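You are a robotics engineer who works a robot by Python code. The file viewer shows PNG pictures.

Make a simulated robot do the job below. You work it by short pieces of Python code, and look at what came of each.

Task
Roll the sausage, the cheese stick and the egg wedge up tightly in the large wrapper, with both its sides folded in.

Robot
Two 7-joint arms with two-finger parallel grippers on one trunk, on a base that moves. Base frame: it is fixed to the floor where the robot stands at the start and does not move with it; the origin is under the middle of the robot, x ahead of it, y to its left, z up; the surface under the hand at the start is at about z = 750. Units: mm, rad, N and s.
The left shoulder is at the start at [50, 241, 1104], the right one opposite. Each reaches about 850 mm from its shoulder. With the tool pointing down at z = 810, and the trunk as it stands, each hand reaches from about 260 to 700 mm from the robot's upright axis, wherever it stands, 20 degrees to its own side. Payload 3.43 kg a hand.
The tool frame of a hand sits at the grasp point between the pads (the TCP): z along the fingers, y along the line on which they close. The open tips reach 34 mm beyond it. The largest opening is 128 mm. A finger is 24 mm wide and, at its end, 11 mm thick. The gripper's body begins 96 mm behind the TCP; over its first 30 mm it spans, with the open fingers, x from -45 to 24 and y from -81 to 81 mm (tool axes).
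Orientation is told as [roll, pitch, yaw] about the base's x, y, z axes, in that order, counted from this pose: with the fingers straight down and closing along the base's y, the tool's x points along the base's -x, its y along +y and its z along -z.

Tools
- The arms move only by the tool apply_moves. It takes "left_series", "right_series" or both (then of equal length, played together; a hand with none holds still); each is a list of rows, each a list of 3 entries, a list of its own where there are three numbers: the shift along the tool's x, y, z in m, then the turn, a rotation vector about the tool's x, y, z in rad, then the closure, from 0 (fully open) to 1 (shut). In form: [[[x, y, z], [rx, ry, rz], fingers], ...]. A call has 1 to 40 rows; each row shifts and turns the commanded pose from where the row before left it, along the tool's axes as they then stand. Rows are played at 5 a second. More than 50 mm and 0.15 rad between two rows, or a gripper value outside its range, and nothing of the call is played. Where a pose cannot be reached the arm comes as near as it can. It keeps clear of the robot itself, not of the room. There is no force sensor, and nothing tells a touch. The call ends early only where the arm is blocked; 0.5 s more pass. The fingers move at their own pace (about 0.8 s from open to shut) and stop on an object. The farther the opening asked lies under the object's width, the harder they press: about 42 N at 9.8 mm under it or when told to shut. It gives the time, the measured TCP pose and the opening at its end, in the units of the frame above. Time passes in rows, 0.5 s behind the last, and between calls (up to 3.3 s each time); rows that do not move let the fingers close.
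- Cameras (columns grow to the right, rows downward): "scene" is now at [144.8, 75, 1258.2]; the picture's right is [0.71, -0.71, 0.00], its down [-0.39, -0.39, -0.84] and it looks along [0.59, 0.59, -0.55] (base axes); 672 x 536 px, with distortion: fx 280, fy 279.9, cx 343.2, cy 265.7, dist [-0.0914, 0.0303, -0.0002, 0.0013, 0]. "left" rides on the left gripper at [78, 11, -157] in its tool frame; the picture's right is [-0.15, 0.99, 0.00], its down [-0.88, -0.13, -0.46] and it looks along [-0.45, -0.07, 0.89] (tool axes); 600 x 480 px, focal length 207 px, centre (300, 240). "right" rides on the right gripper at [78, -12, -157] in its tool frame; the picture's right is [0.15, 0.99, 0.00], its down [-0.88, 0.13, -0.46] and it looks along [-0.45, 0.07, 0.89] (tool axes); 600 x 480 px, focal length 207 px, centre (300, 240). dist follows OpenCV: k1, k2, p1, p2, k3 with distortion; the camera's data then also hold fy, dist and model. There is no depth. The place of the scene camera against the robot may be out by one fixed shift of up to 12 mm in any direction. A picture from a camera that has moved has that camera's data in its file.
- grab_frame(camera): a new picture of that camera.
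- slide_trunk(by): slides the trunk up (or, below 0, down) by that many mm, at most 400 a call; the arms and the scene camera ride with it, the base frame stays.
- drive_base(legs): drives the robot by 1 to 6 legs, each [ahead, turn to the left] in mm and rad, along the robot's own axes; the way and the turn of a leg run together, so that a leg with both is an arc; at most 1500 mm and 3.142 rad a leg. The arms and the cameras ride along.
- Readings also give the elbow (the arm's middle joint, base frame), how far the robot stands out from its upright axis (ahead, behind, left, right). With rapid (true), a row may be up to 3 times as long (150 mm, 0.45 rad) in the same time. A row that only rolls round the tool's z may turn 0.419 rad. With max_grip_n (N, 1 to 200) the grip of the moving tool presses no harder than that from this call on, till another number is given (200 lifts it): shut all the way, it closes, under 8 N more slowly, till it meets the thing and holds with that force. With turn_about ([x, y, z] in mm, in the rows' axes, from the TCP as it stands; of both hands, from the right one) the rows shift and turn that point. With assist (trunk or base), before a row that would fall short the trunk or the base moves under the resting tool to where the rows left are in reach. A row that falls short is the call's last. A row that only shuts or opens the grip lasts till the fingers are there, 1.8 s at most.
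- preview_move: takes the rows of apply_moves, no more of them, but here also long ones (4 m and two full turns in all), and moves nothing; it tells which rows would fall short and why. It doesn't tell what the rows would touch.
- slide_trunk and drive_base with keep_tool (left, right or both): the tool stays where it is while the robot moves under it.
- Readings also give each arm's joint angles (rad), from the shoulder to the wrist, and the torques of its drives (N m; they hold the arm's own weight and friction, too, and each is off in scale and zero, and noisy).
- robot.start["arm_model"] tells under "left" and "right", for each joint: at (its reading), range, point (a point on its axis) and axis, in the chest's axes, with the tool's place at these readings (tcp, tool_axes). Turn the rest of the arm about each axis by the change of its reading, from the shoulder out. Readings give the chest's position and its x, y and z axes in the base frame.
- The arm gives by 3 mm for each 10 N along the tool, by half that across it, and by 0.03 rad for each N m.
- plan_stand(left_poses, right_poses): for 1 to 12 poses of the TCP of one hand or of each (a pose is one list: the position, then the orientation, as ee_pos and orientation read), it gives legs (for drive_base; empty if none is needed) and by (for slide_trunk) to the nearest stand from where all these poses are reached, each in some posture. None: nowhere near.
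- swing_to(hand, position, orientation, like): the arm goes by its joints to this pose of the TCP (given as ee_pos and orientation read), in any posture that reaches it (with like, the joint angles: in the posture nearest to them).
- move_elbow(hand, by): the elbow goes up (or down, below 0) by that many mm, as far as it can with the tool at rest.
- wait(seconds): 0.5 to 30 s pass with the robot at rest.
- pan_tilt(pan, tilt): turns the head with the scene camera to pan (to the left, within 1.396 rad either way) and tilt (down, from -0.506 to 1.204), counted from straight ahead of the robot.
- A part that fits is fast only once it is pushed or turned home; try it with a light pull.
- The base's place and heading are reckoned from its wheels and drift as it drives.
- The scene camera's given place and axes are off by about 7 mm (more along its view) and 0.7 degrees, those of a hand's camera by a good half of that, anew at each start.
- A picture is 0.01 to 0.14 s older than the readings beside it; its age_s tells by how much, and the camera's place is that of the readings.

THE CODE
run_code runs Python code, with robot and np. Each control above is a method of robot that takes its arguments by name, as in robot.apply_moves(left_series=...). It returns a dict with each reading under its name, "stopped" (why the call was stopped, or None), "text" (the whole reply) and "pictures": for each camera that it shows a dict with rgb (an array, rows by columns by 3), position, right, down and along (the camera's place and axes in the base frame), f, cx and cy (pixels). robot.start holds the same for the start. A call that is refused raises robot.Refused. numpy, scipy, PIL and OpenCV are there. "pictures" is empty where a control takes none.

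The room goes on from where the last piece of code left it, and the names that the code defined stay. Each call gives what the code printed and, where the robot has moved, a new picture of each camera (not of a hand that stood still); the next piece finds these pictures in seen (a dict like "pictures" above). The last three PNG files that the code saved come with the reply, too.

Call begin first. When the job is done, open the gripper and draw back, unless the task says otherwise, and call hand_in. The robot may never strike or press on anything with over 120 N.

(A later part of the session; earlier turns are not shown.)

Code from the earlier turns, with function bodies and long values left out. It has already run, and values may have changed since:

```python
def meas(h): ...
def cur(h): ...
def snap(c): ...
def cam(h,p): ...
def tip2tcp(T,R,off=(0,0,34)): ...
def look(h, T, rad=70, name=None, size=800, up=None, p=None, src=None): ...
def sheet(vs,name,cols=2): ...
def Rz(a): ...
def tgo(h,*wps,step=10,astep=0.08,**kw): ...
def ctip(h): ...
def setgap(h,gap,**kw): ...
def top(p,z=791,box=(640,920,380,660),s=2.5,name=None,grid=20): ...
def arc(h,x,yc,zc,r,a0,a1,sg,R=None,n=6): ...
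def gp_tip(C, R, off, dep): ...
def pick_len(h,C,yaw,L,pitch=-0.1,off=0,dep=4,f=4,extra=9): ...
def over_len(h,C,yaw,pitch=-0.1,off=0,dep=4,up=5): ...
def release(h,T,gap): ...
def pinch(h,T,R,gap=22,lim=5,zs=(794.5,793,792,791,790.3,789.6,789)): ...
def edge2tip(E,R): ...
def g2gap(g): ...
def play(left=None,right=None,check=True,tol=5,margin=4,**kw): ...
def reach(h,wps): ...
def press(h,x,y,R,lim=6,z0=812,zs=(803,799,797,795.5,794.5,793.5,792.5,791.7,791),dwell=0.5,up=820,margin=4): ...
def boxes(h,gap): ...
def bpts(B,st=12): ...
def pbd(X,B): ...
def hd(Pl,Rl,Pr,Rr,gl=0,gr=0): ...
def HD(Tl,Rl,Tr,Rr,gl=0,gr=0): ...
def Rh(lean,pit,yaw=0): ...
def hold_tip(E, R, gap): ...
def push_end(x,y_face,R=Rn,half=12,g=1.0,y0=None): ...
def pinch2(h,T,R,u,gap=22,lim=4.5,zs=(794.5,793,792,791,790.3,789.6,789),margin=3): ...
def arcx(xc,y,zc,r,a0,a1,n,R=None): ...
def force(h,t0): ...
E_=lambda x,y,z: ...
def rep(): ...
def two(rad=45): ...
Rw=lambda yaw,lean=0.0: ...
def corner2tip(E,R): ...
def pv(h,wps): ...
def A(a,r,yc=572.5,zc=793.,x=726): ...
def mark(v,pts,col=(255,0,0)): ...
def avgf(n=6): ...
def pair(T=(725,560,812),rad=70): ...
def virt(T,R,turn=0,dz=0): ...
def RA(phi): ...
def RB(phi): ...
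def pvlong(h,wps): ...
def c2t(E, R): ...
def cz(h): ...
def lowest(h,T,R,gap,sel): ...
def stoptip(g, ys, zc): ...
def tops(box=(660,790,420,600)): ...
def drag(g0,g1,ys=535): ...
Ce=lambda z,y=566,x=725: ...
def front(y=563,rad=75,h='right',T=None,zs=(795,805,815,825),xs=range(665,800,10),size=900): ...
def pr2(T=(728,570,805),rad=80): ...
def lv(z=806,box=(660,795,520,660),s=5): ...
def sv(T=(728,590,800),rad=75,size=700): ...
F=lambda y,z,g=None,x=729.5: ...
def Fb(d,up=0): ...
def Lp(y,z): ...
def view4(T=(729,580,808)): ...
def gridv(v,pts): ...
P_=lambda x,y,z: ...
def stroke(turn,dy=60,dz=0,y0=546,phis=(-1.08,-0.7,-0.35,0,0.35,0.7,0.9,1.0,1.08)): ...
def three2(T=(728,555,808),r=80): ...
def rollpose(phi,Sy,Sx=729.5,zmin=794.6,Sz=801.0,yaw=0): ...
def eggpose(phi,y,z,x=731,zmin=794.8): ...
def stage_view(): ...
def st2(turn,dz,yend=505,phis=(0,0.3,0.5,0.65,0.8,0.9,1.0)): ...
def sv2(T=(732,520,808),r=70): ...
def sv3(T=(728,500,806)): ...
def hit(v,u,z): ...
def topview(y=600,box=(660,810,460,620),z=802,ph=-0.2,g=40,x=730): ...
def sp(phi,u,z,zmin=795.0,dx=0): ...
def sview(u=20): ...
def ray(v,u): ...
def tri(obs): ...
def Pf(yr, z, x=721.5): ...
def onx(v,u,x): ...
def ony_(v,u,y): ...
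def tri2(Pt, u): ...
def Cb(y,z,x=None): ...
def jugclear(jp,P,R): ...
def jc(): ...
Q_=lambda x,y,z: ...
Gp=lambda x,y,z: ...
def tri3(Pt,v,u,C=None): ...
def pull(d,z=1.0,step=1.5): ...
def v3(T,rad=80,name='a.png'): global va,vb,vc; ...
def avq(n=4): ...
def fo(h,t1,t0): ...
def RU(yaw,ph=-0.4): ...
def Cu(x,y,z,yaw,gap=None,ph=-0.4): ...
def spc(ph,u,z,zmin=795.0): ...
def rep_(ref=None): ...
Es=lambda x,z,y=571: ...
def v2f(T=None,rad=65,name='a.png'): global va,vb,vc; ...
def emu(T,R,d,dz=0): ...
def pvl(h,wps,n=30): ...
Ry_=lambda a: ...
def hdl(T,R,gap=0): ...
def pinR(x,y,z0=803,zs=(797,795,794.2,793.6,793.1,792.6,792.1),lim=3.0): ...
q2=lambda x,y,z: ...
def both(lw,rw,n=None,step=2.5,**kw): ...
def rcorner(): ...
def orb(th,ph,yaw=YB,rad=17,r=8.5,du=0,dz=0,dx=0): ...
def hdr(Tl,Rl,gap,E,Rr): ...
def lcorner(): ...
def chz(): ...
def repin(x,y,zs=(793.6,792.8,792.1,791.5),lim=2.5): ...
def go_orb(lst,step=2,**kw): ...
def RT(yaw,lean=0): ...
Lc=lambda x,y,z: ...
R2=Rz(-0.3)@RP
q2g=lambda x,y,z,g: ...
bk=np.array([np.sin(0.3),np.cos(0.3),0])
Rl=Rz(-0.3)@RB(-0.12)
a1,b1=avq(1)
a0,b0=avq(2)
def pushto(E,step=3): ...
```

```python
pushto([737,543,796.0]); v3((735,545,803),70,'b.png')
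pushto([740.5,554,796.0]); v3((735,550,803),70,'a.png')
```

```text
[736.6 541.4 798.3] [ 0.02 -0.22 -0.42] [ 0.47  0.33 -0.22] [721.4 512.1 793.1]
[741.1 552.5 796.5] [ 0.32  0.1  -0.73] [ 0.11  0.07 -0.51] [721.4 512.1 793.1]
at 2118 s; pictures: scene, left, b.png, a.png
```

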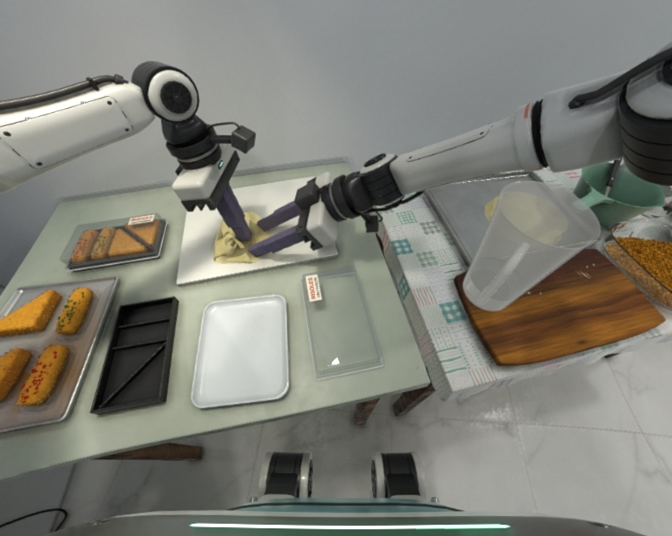

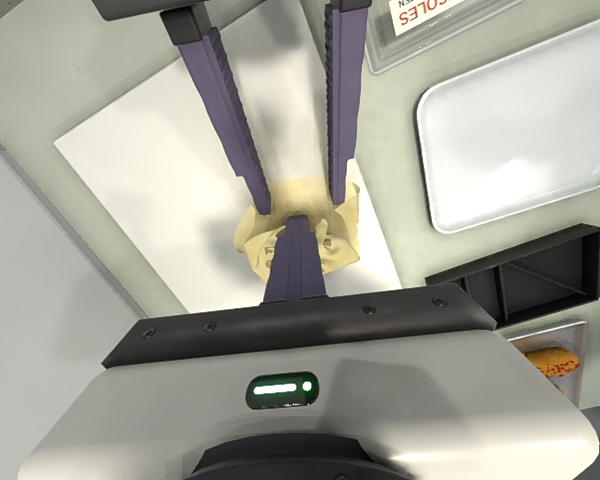

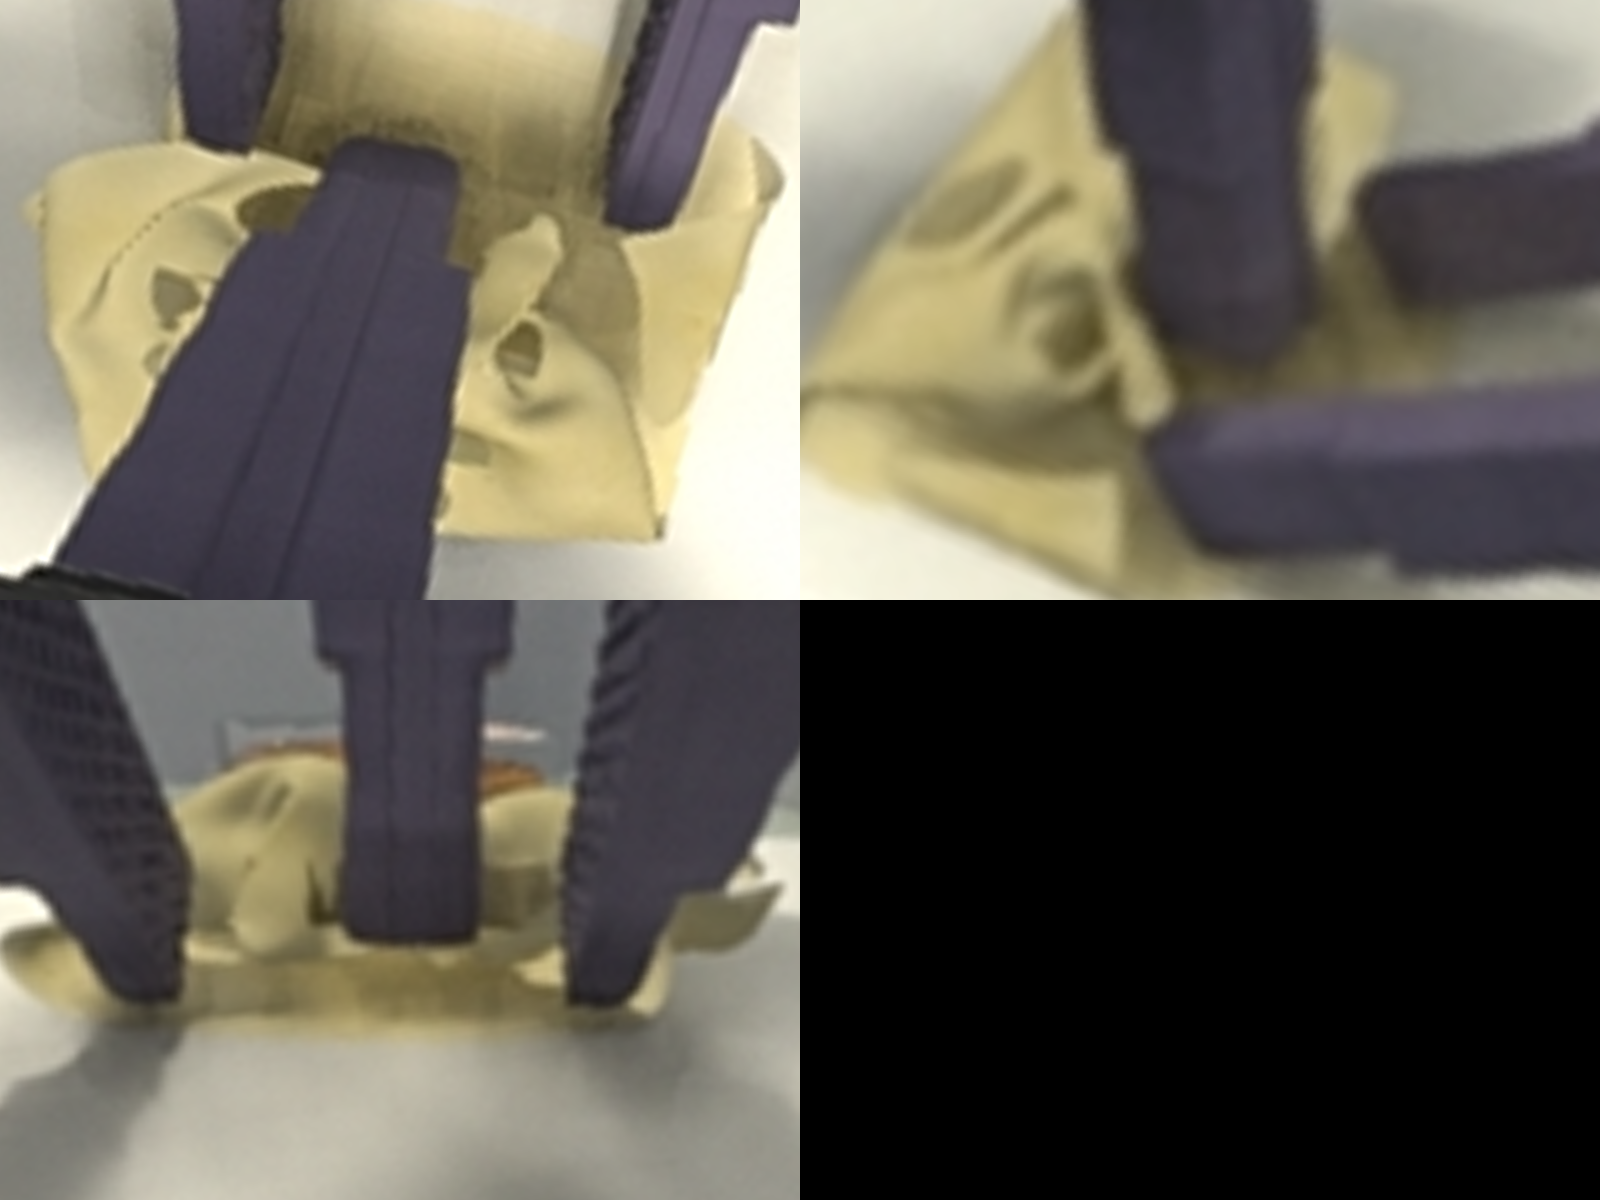

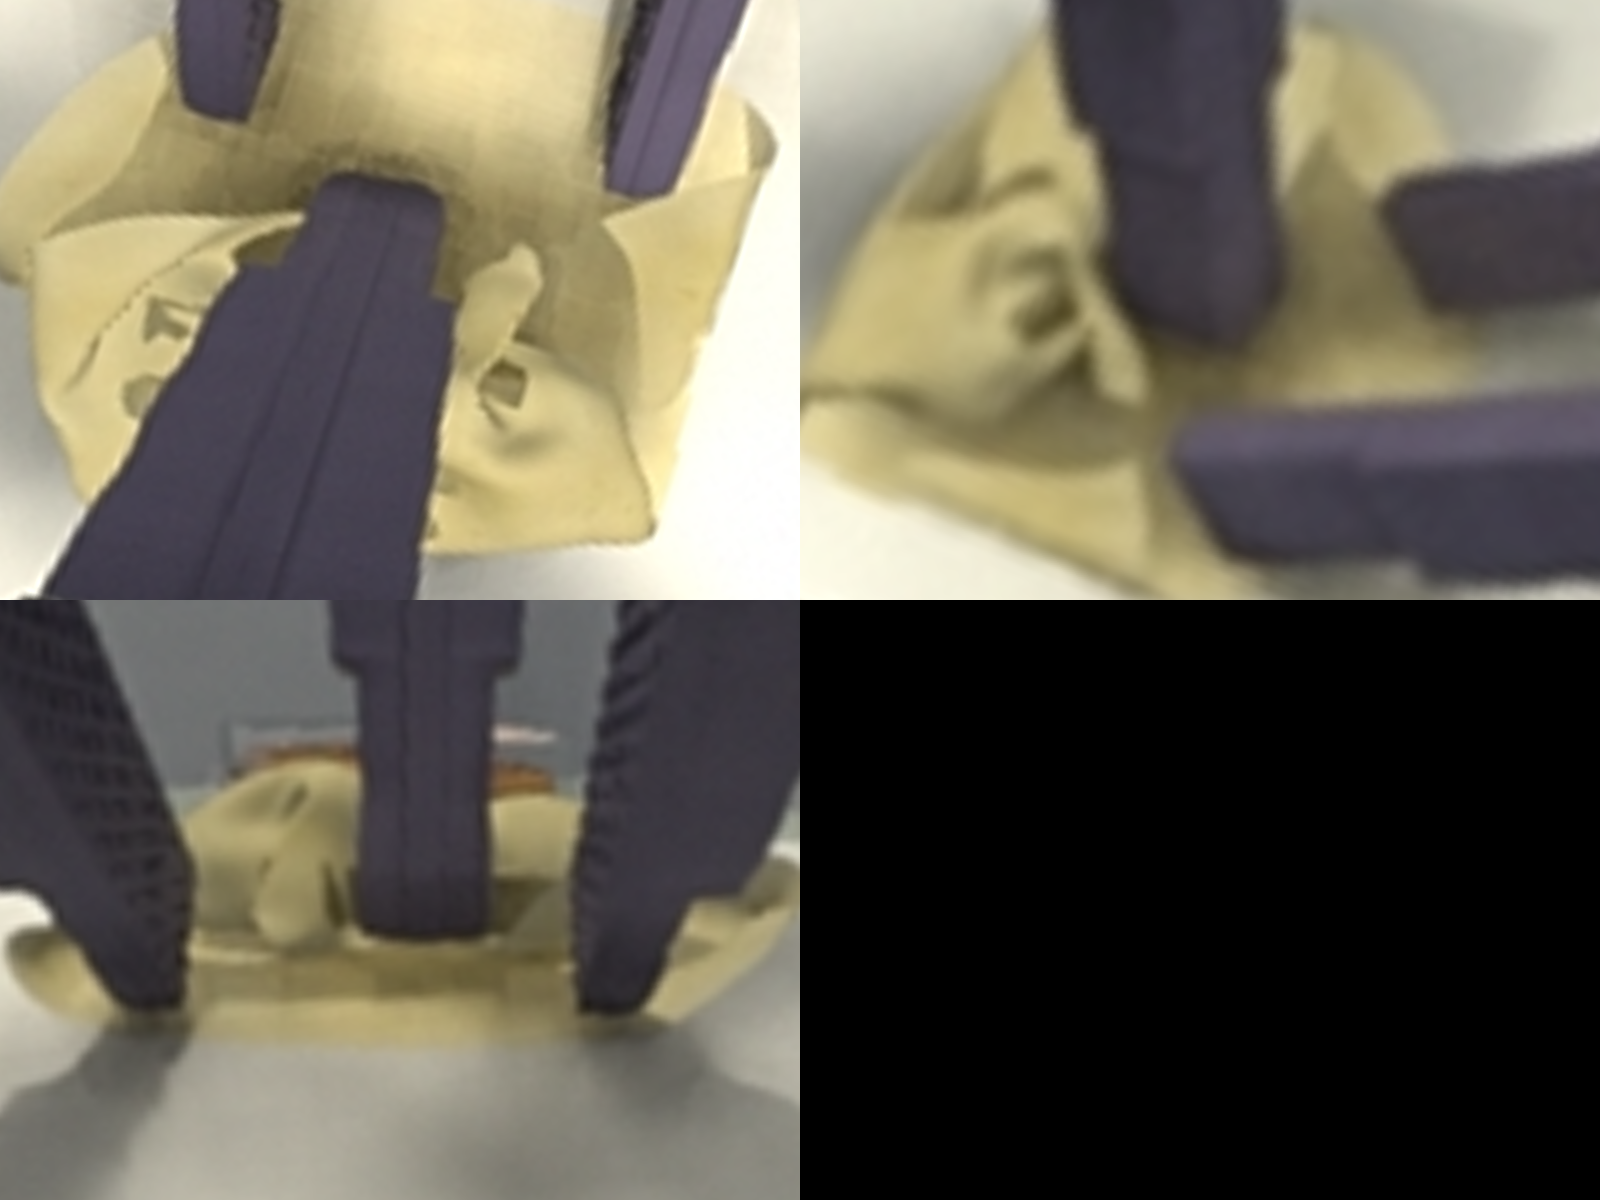

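```python
pushto([743.5,563.5,796.0]); a1,b1=avq(2); print(fo('left',a1,a0),fo('right',b1,b0)); v3((738,562,806),75,'a.png')
```

```text
[742.6 563.3 796.7] [ 0.13  0.32 -0.98] [-0.77 -1.34  0.51] [721.5 513.2 793.7]
[ 0.11  0.45 -1.07] [-0.58 -1.34  0.06]
at 2121 s; pictures: scene, left, a.png
```

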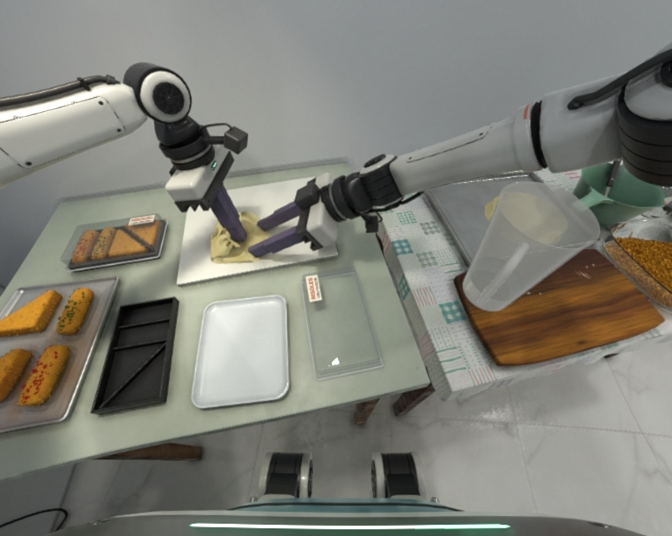

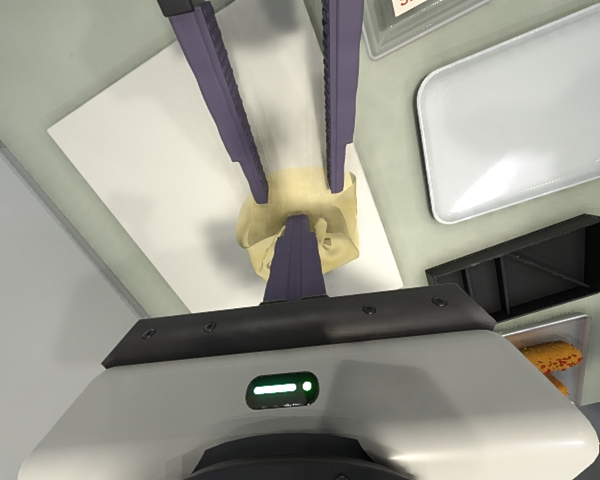

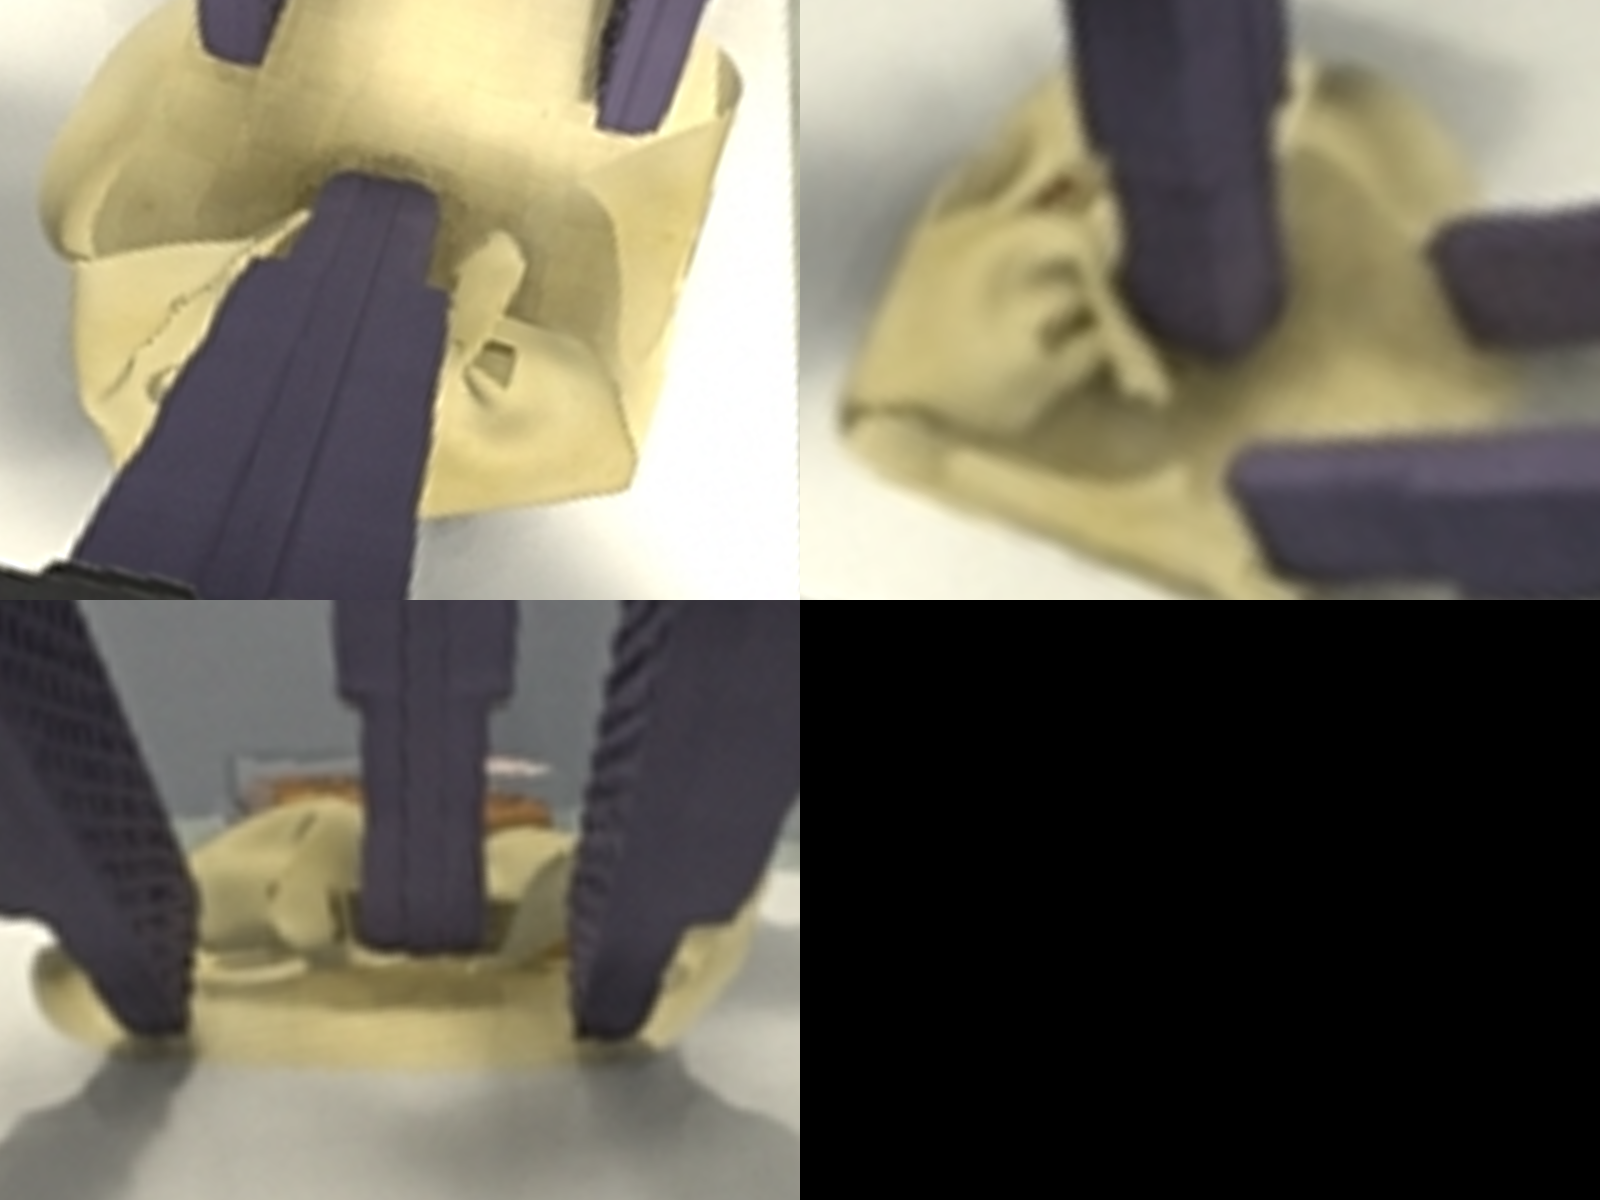

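```python
v1=look('scene',(738,570,806),60); v2=look('right',(742,565,803),55)
sheet([v1,v2],'a.png')
pl=cam('left',snap('left')); top(pl,800,(660,820,480,630),5.5,None,10).save('b.png')
```

```text
at 2121 s; pictures: a.png, b.png
```

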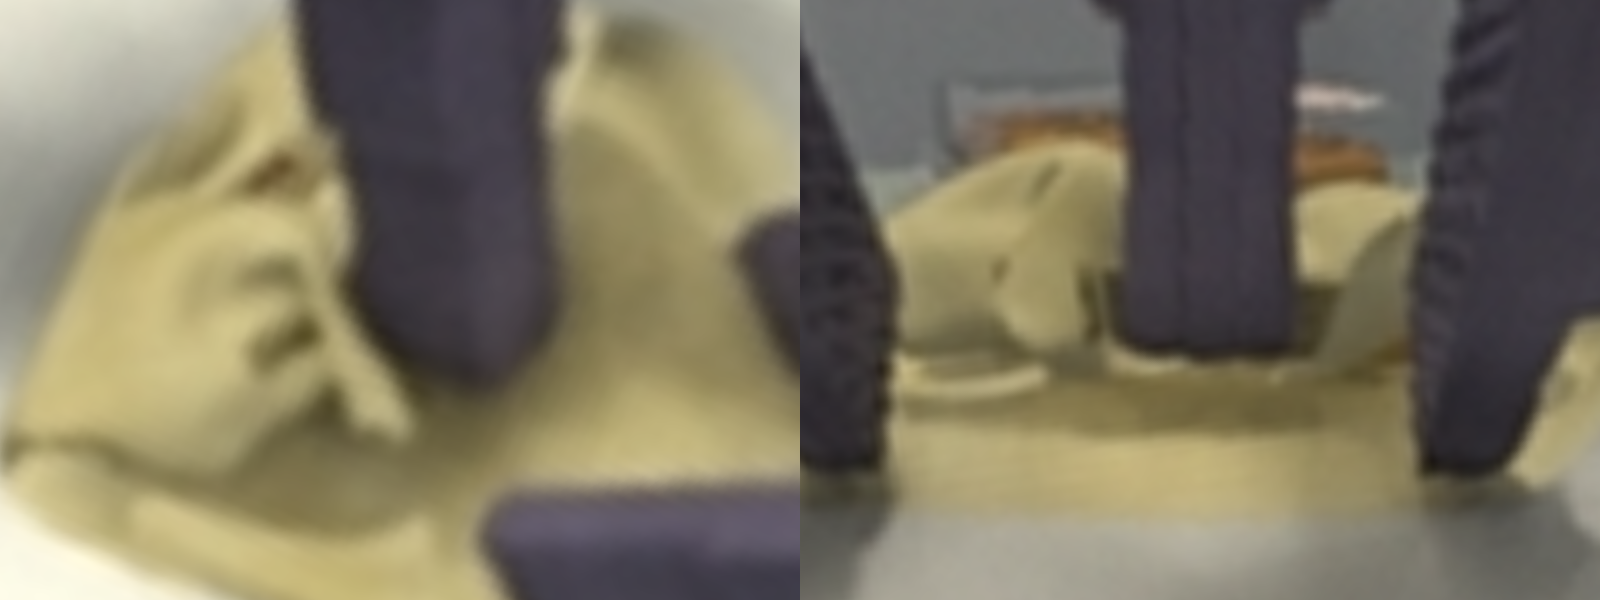

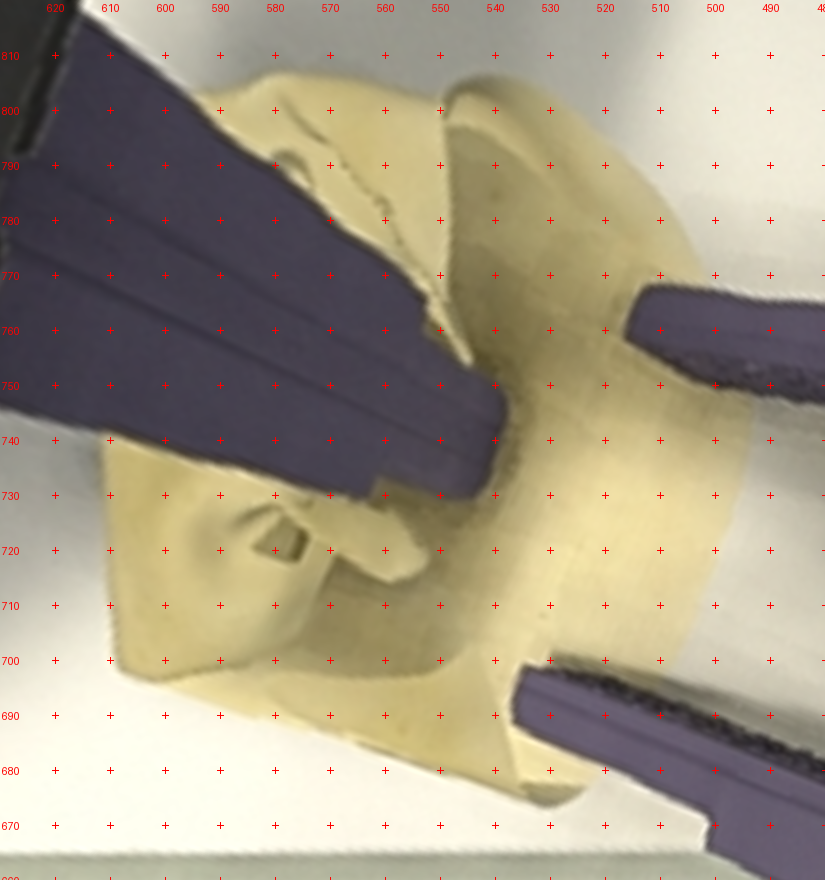

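```python
pushto([744.5,566.3,796.0],1.5); a1,b1=avq(2); print(fo('left',a1,a0),fo('right',b1,b0))
if np.linalg.norm(fo('right',b1,b0)[:2])<3:
    pushto([745.3,569,796.0],1.5); a1,b1=avq(2); print(fo('left',a1,a0),fo('right',b1,b0))
v3((740,570,806),70,'a.png')
```

```text
[744.9 566.  795.5] [ 0.16  0.71 -1.5 ] [-0.66 -0.58 -0.26] [721.4 513.2 793.7]
[ 0.17  0.62 -1.52] [ 0.18 -0.48  0.12]
[745.2 568.5 797.3] [ 0.18  0.5  -0.81] [ 0.12 -0.66 -0.17] [721.4 513.3 793.7]
[ 0.28  0.56 -0.9 ] [-0.07 -0.5   0.01]
at 2127 s; pictures: scene, left, a.png
```

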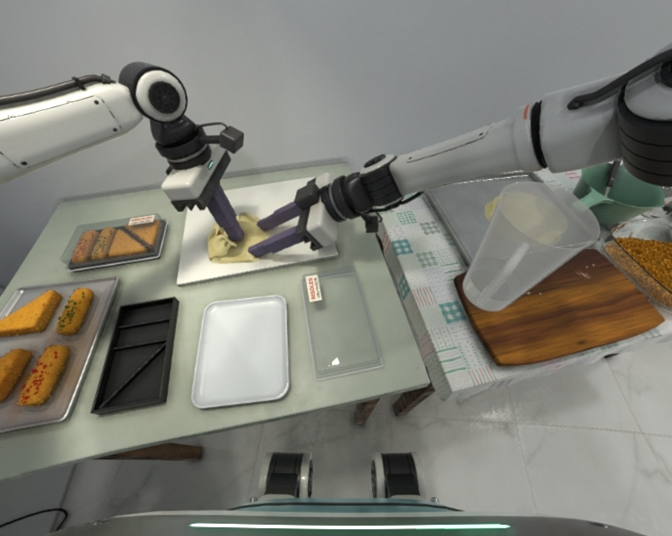

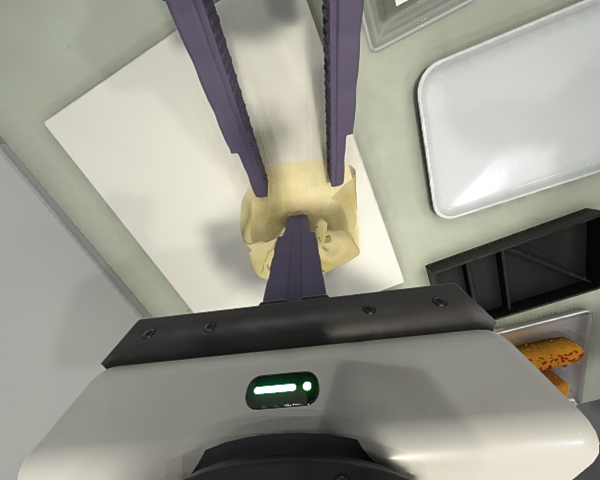

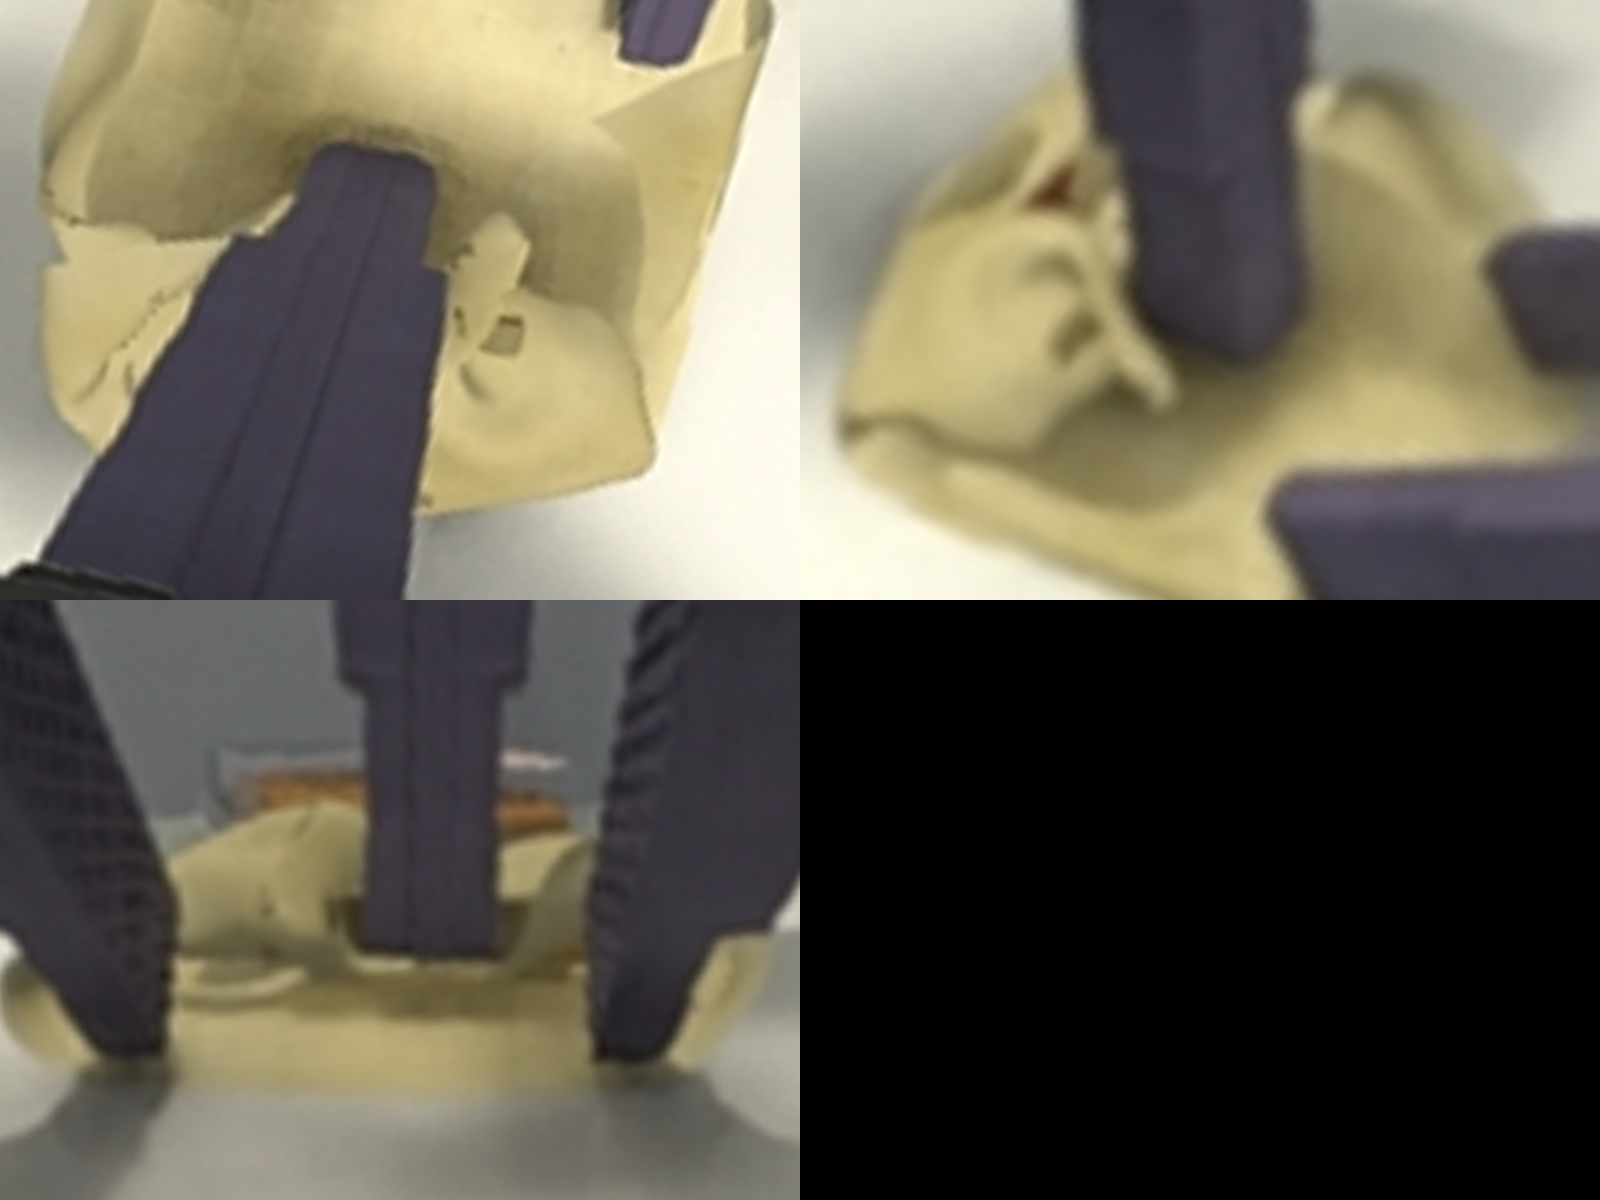

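```python
a2,b2=avq(1)
for z in (794.8,793.8,792.9,792.0,791.2):
    tgo('left',Lc(745.3,569,z),step=1.5,check=False,tol=8); a1,b1=avq(1); f=fo('left',a1,a0); print(z,lcorner(),f)
    if -f[2]>4: break
v3((740,570,806),70,'a.png')
```

```text
794.8 [746.4 568.1 795.9] [-0.02  0.1  -1.96]
793.8 [745.6 567.6 795.3] [-0.38  0.42 -2.7 ]
792.9 [746.2 567.7 795.2] [ 1.19  0.52 -4.23]
at 2134 s; pictures: scene, a.png
```

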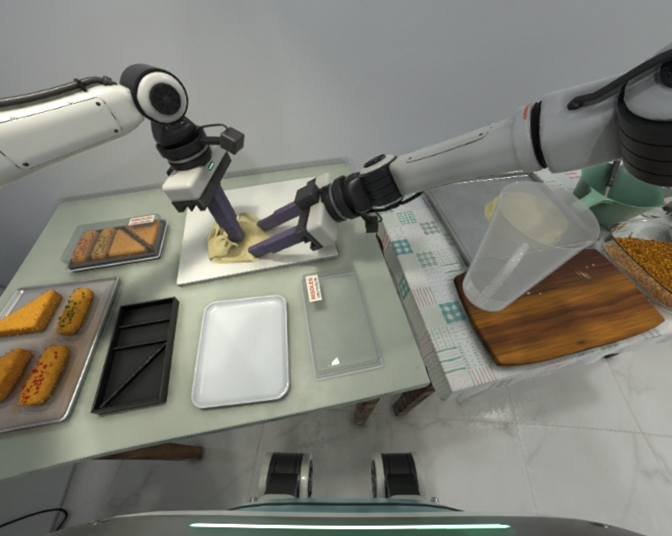

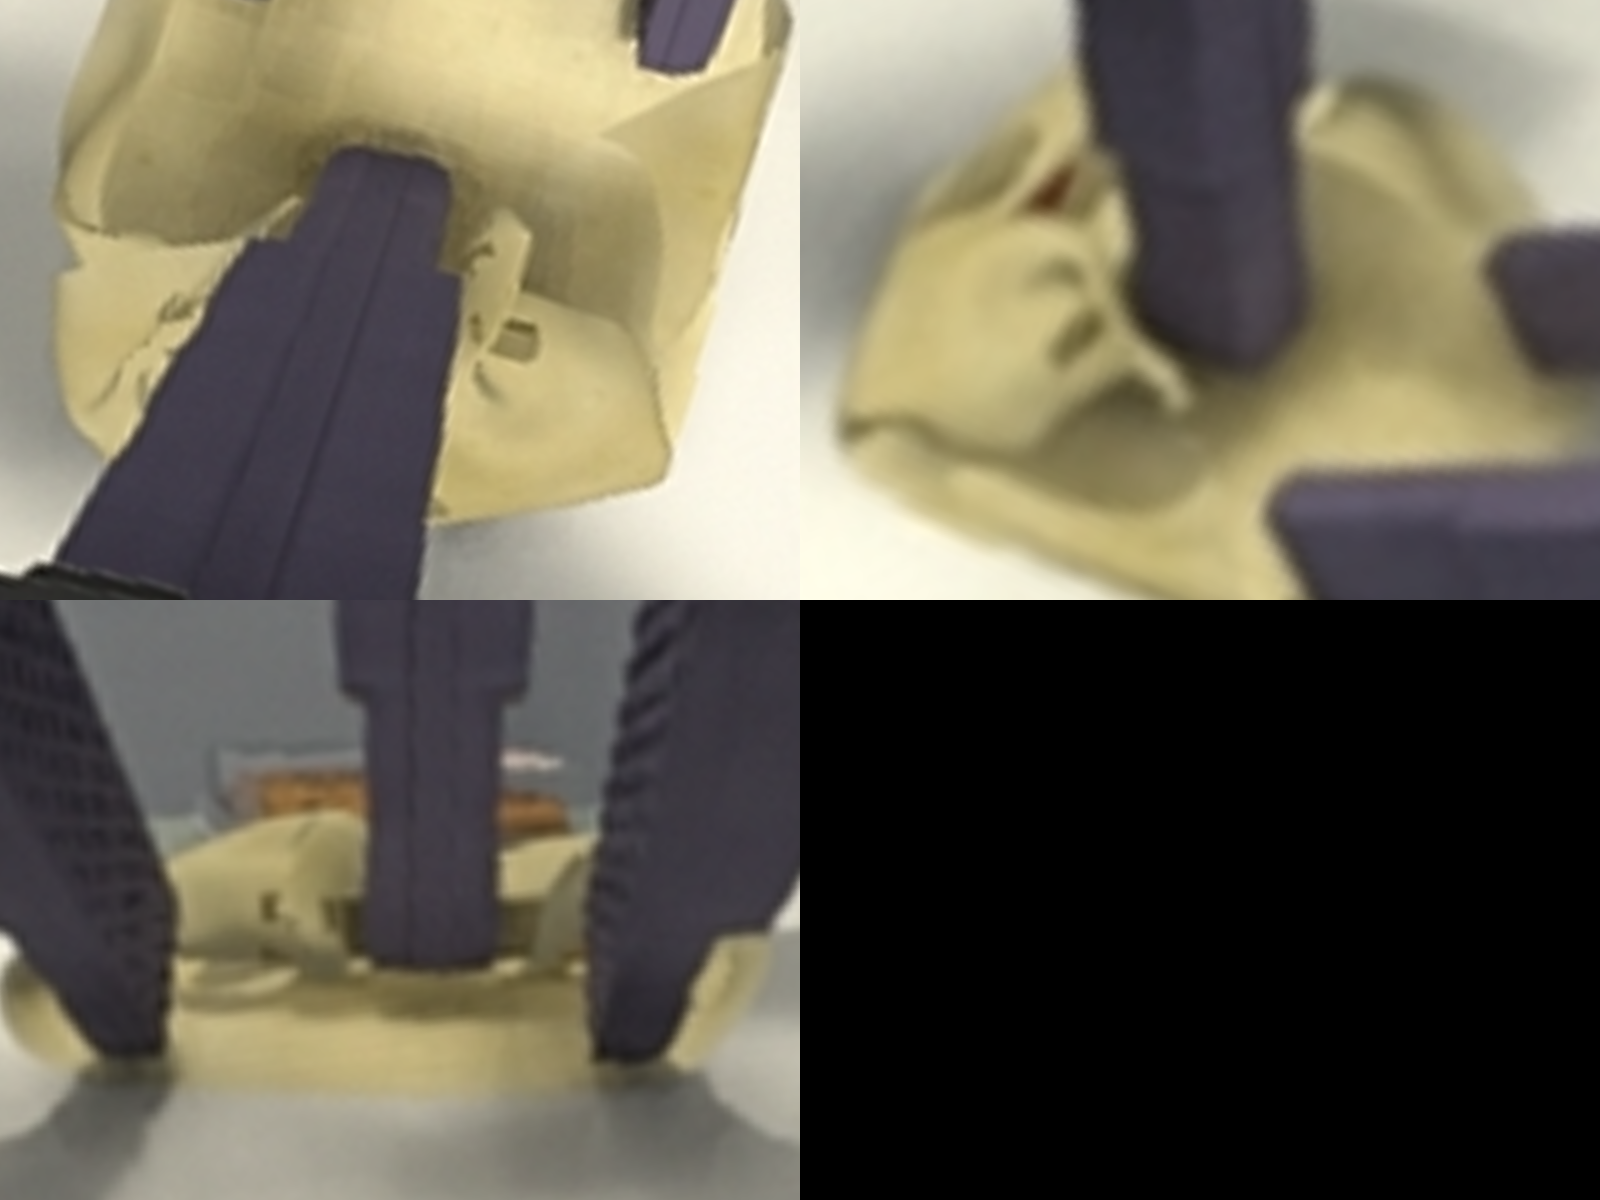

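```python
ea=np.array([np.cos(0.3),-np.sin(0.3),0]); eb=np.array([np.sin(0.3),np.cos(0.3),0])
AB=lambda a,b,z: a*ea+b*eb+np.array([0,0,z])
ab=lambda P: (round(float(np.dot(P,ea)),1),round(float(np.dot(P,eb)),1),round(float(P[2]),1))
print(ab(lcorner()),ab(rcorner()))
for g in (44,48,52):
    print(g,[float(round(hd(*cur('left'),tip2tcp(q2(*AB(544.5,b,z))[0],R2),R2,0,g),1)) for b,z in ((720,806),(745,806),(752,797),(752,792))])
print(pvl('right',[q2g(*AB(537,704,806),56),q2g(*AB(544.5,720,806),50),q2g(*AB(544.5,745,806),50),q2g(*AB(544.5,752,795),50)]))
```

```text
(545.1, 762.9, 795.2) (537.4, 703.5, 793.7)
44 [9.0, 2.4, 2.4, 2.4]
48 [9.7, 4.4, 4.4, 4.4]
52 [10.7, 6.0, 6.4, 6.4]
4 rows: every row is in reach
at 2138 s; pictures: scene
```

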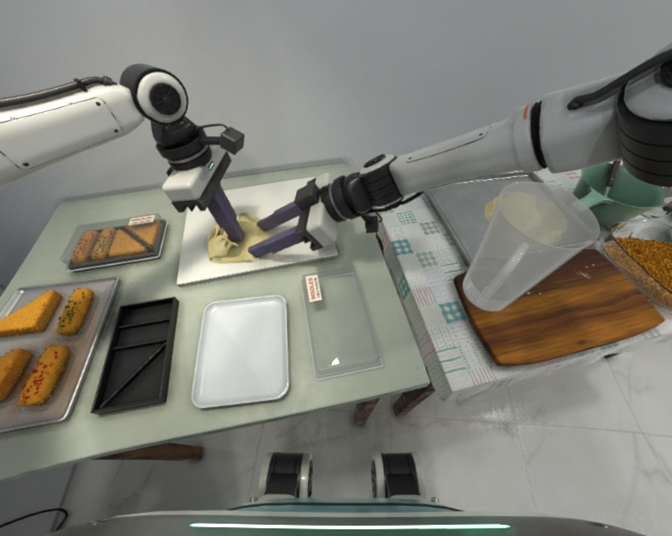

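```python
tgo('right',q2g(*AB(537.4,703,806),56),step=4,max_grip_n=200)
tgo('right',q2g(*AB(544.5,712,806),49),q2g(*AB(544.5,728,806),49),step=5,margin=3)
print(ab(rcorner()),jc()[0])
v3(AB(545,765,803),65,'a.png')
pl=cam('left',snap('left')); top(pl,798,(670,820,490,630),5.5,None,10).save('b.png')
```

```text
(544.5, 728.2, 803.4) (57, 97)
at 2144 s; pictures: scene, right, a.png, b.png
```

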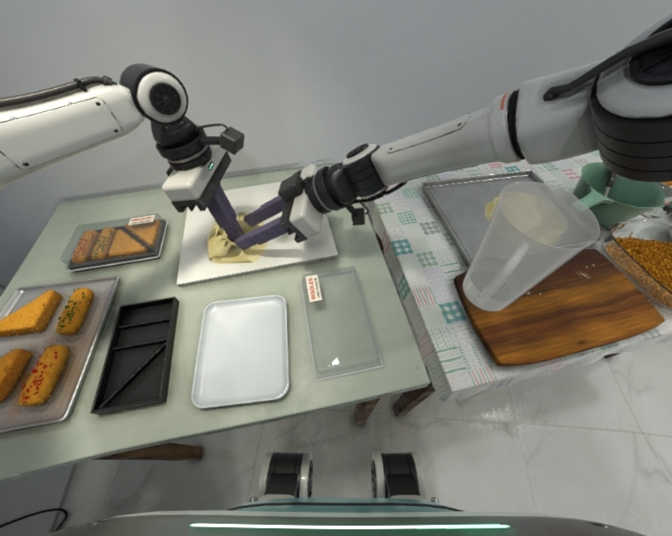

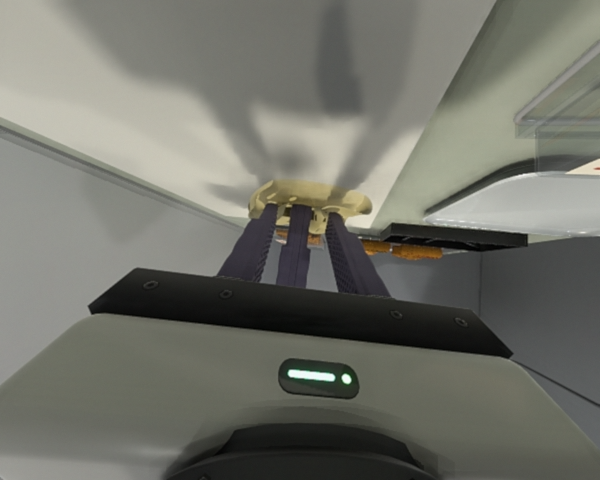

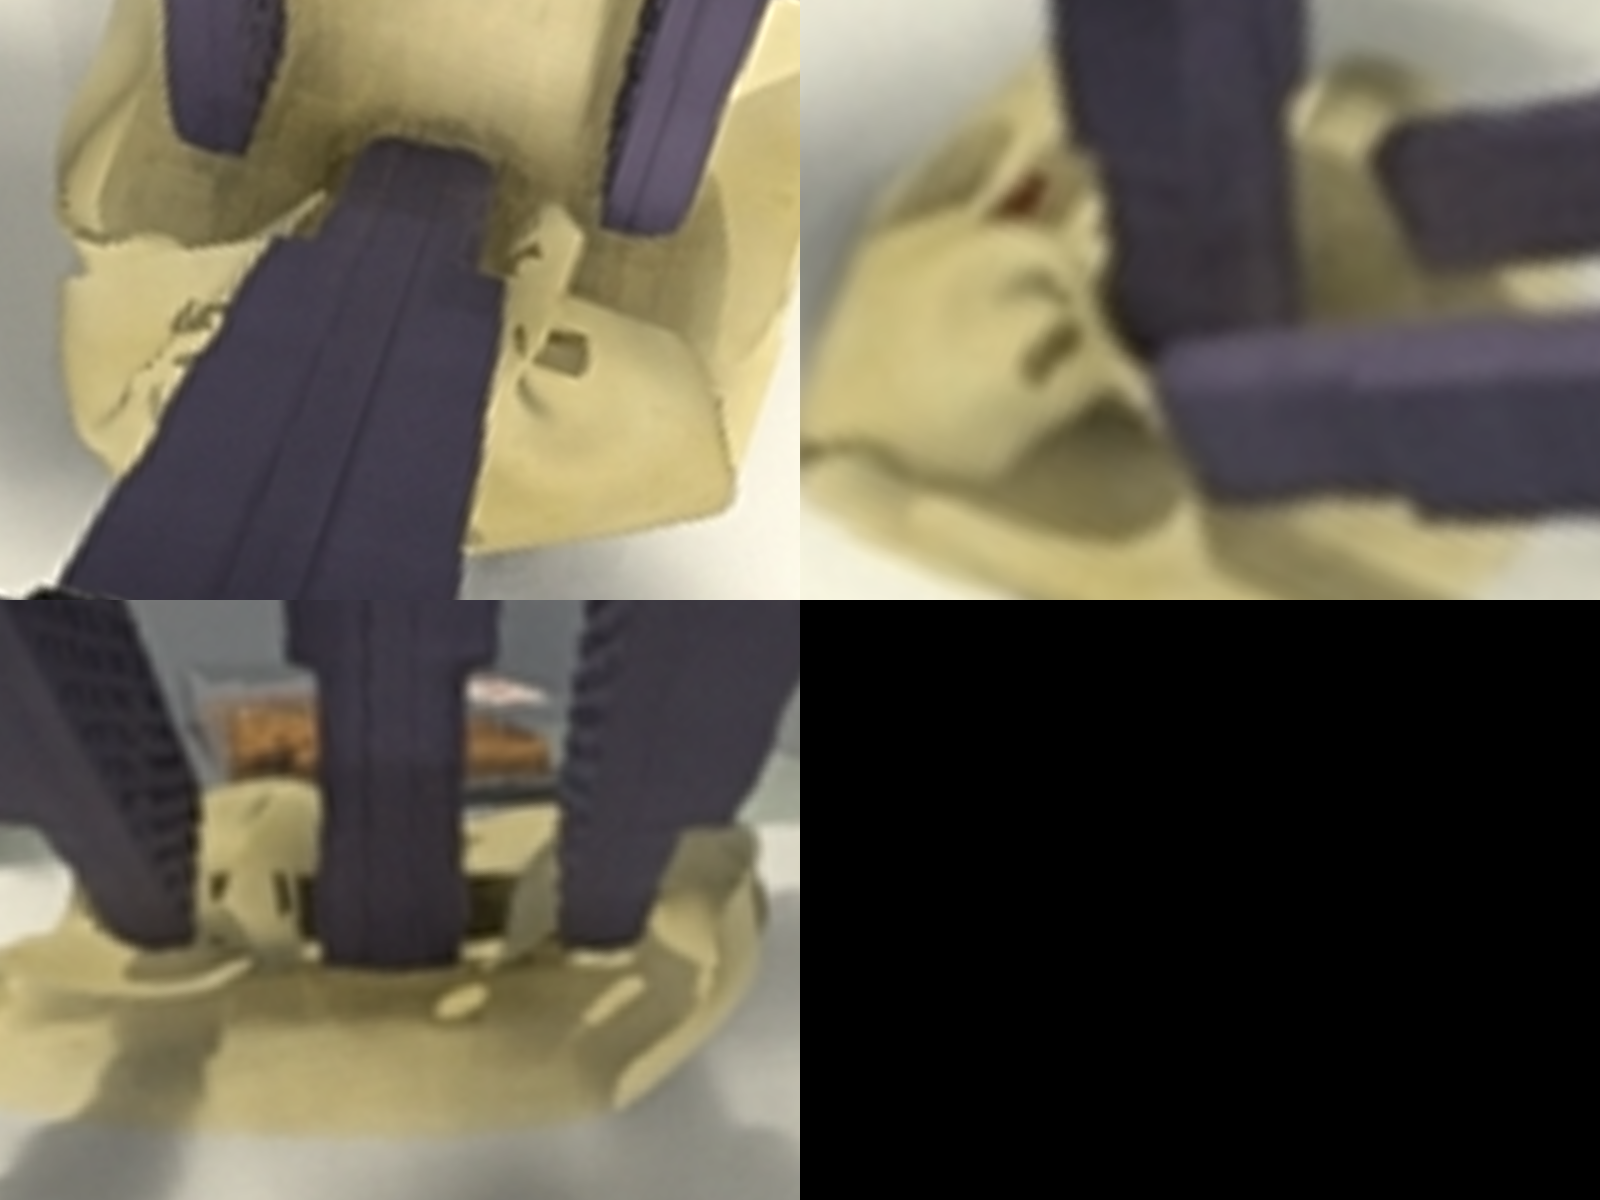

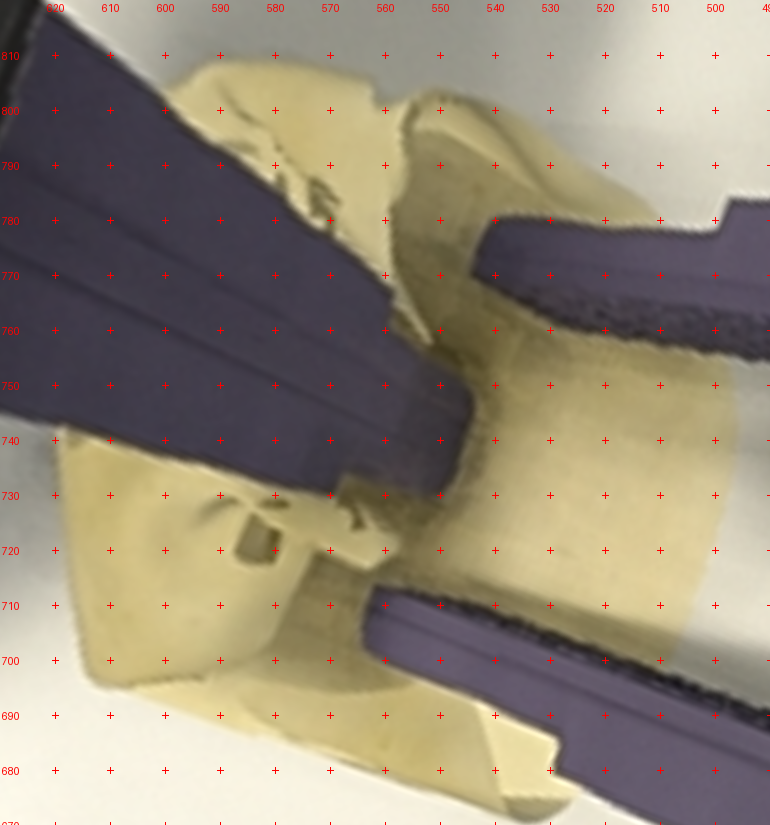

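```python
tgo('right',q2g(*AB(545,746,803),49),step=4,margin=3)
a2,b2=avq(1)
for b,z in ((749,799),(750.5,796.5),(750.5,794.8),(750.5,793.8),(750.5,793.0)):
    tgo('right',q2g(*AB(545,b,z),49),step=2,margin=2,check=False,tol=8); a1,b1=avq(1); f=fo('right',b1,b2); print(b,z,ab(rcorner()),f,fo('left',a1,a2))
    if -f[2]>2.5: break
v3(AB(545,765,803),65,'a.png')
```

```text
749 799 (543.9, 748.1, 796.5) [-0.8  -1.33  0.91] [-0.11 -0.22  0.07]
750.5 796.5 (543.9, 751.3, 794.6) [ 0.73  1.39 -0.82] [-0.45 -0.24  0.28]
750.5 794.8 (544.0, 751.2, 794.4) [ 0.25  0.04 -3.14] [-0.46 -0.21  0.48]
at 2151 s; pictures: scene, right, a.png
```

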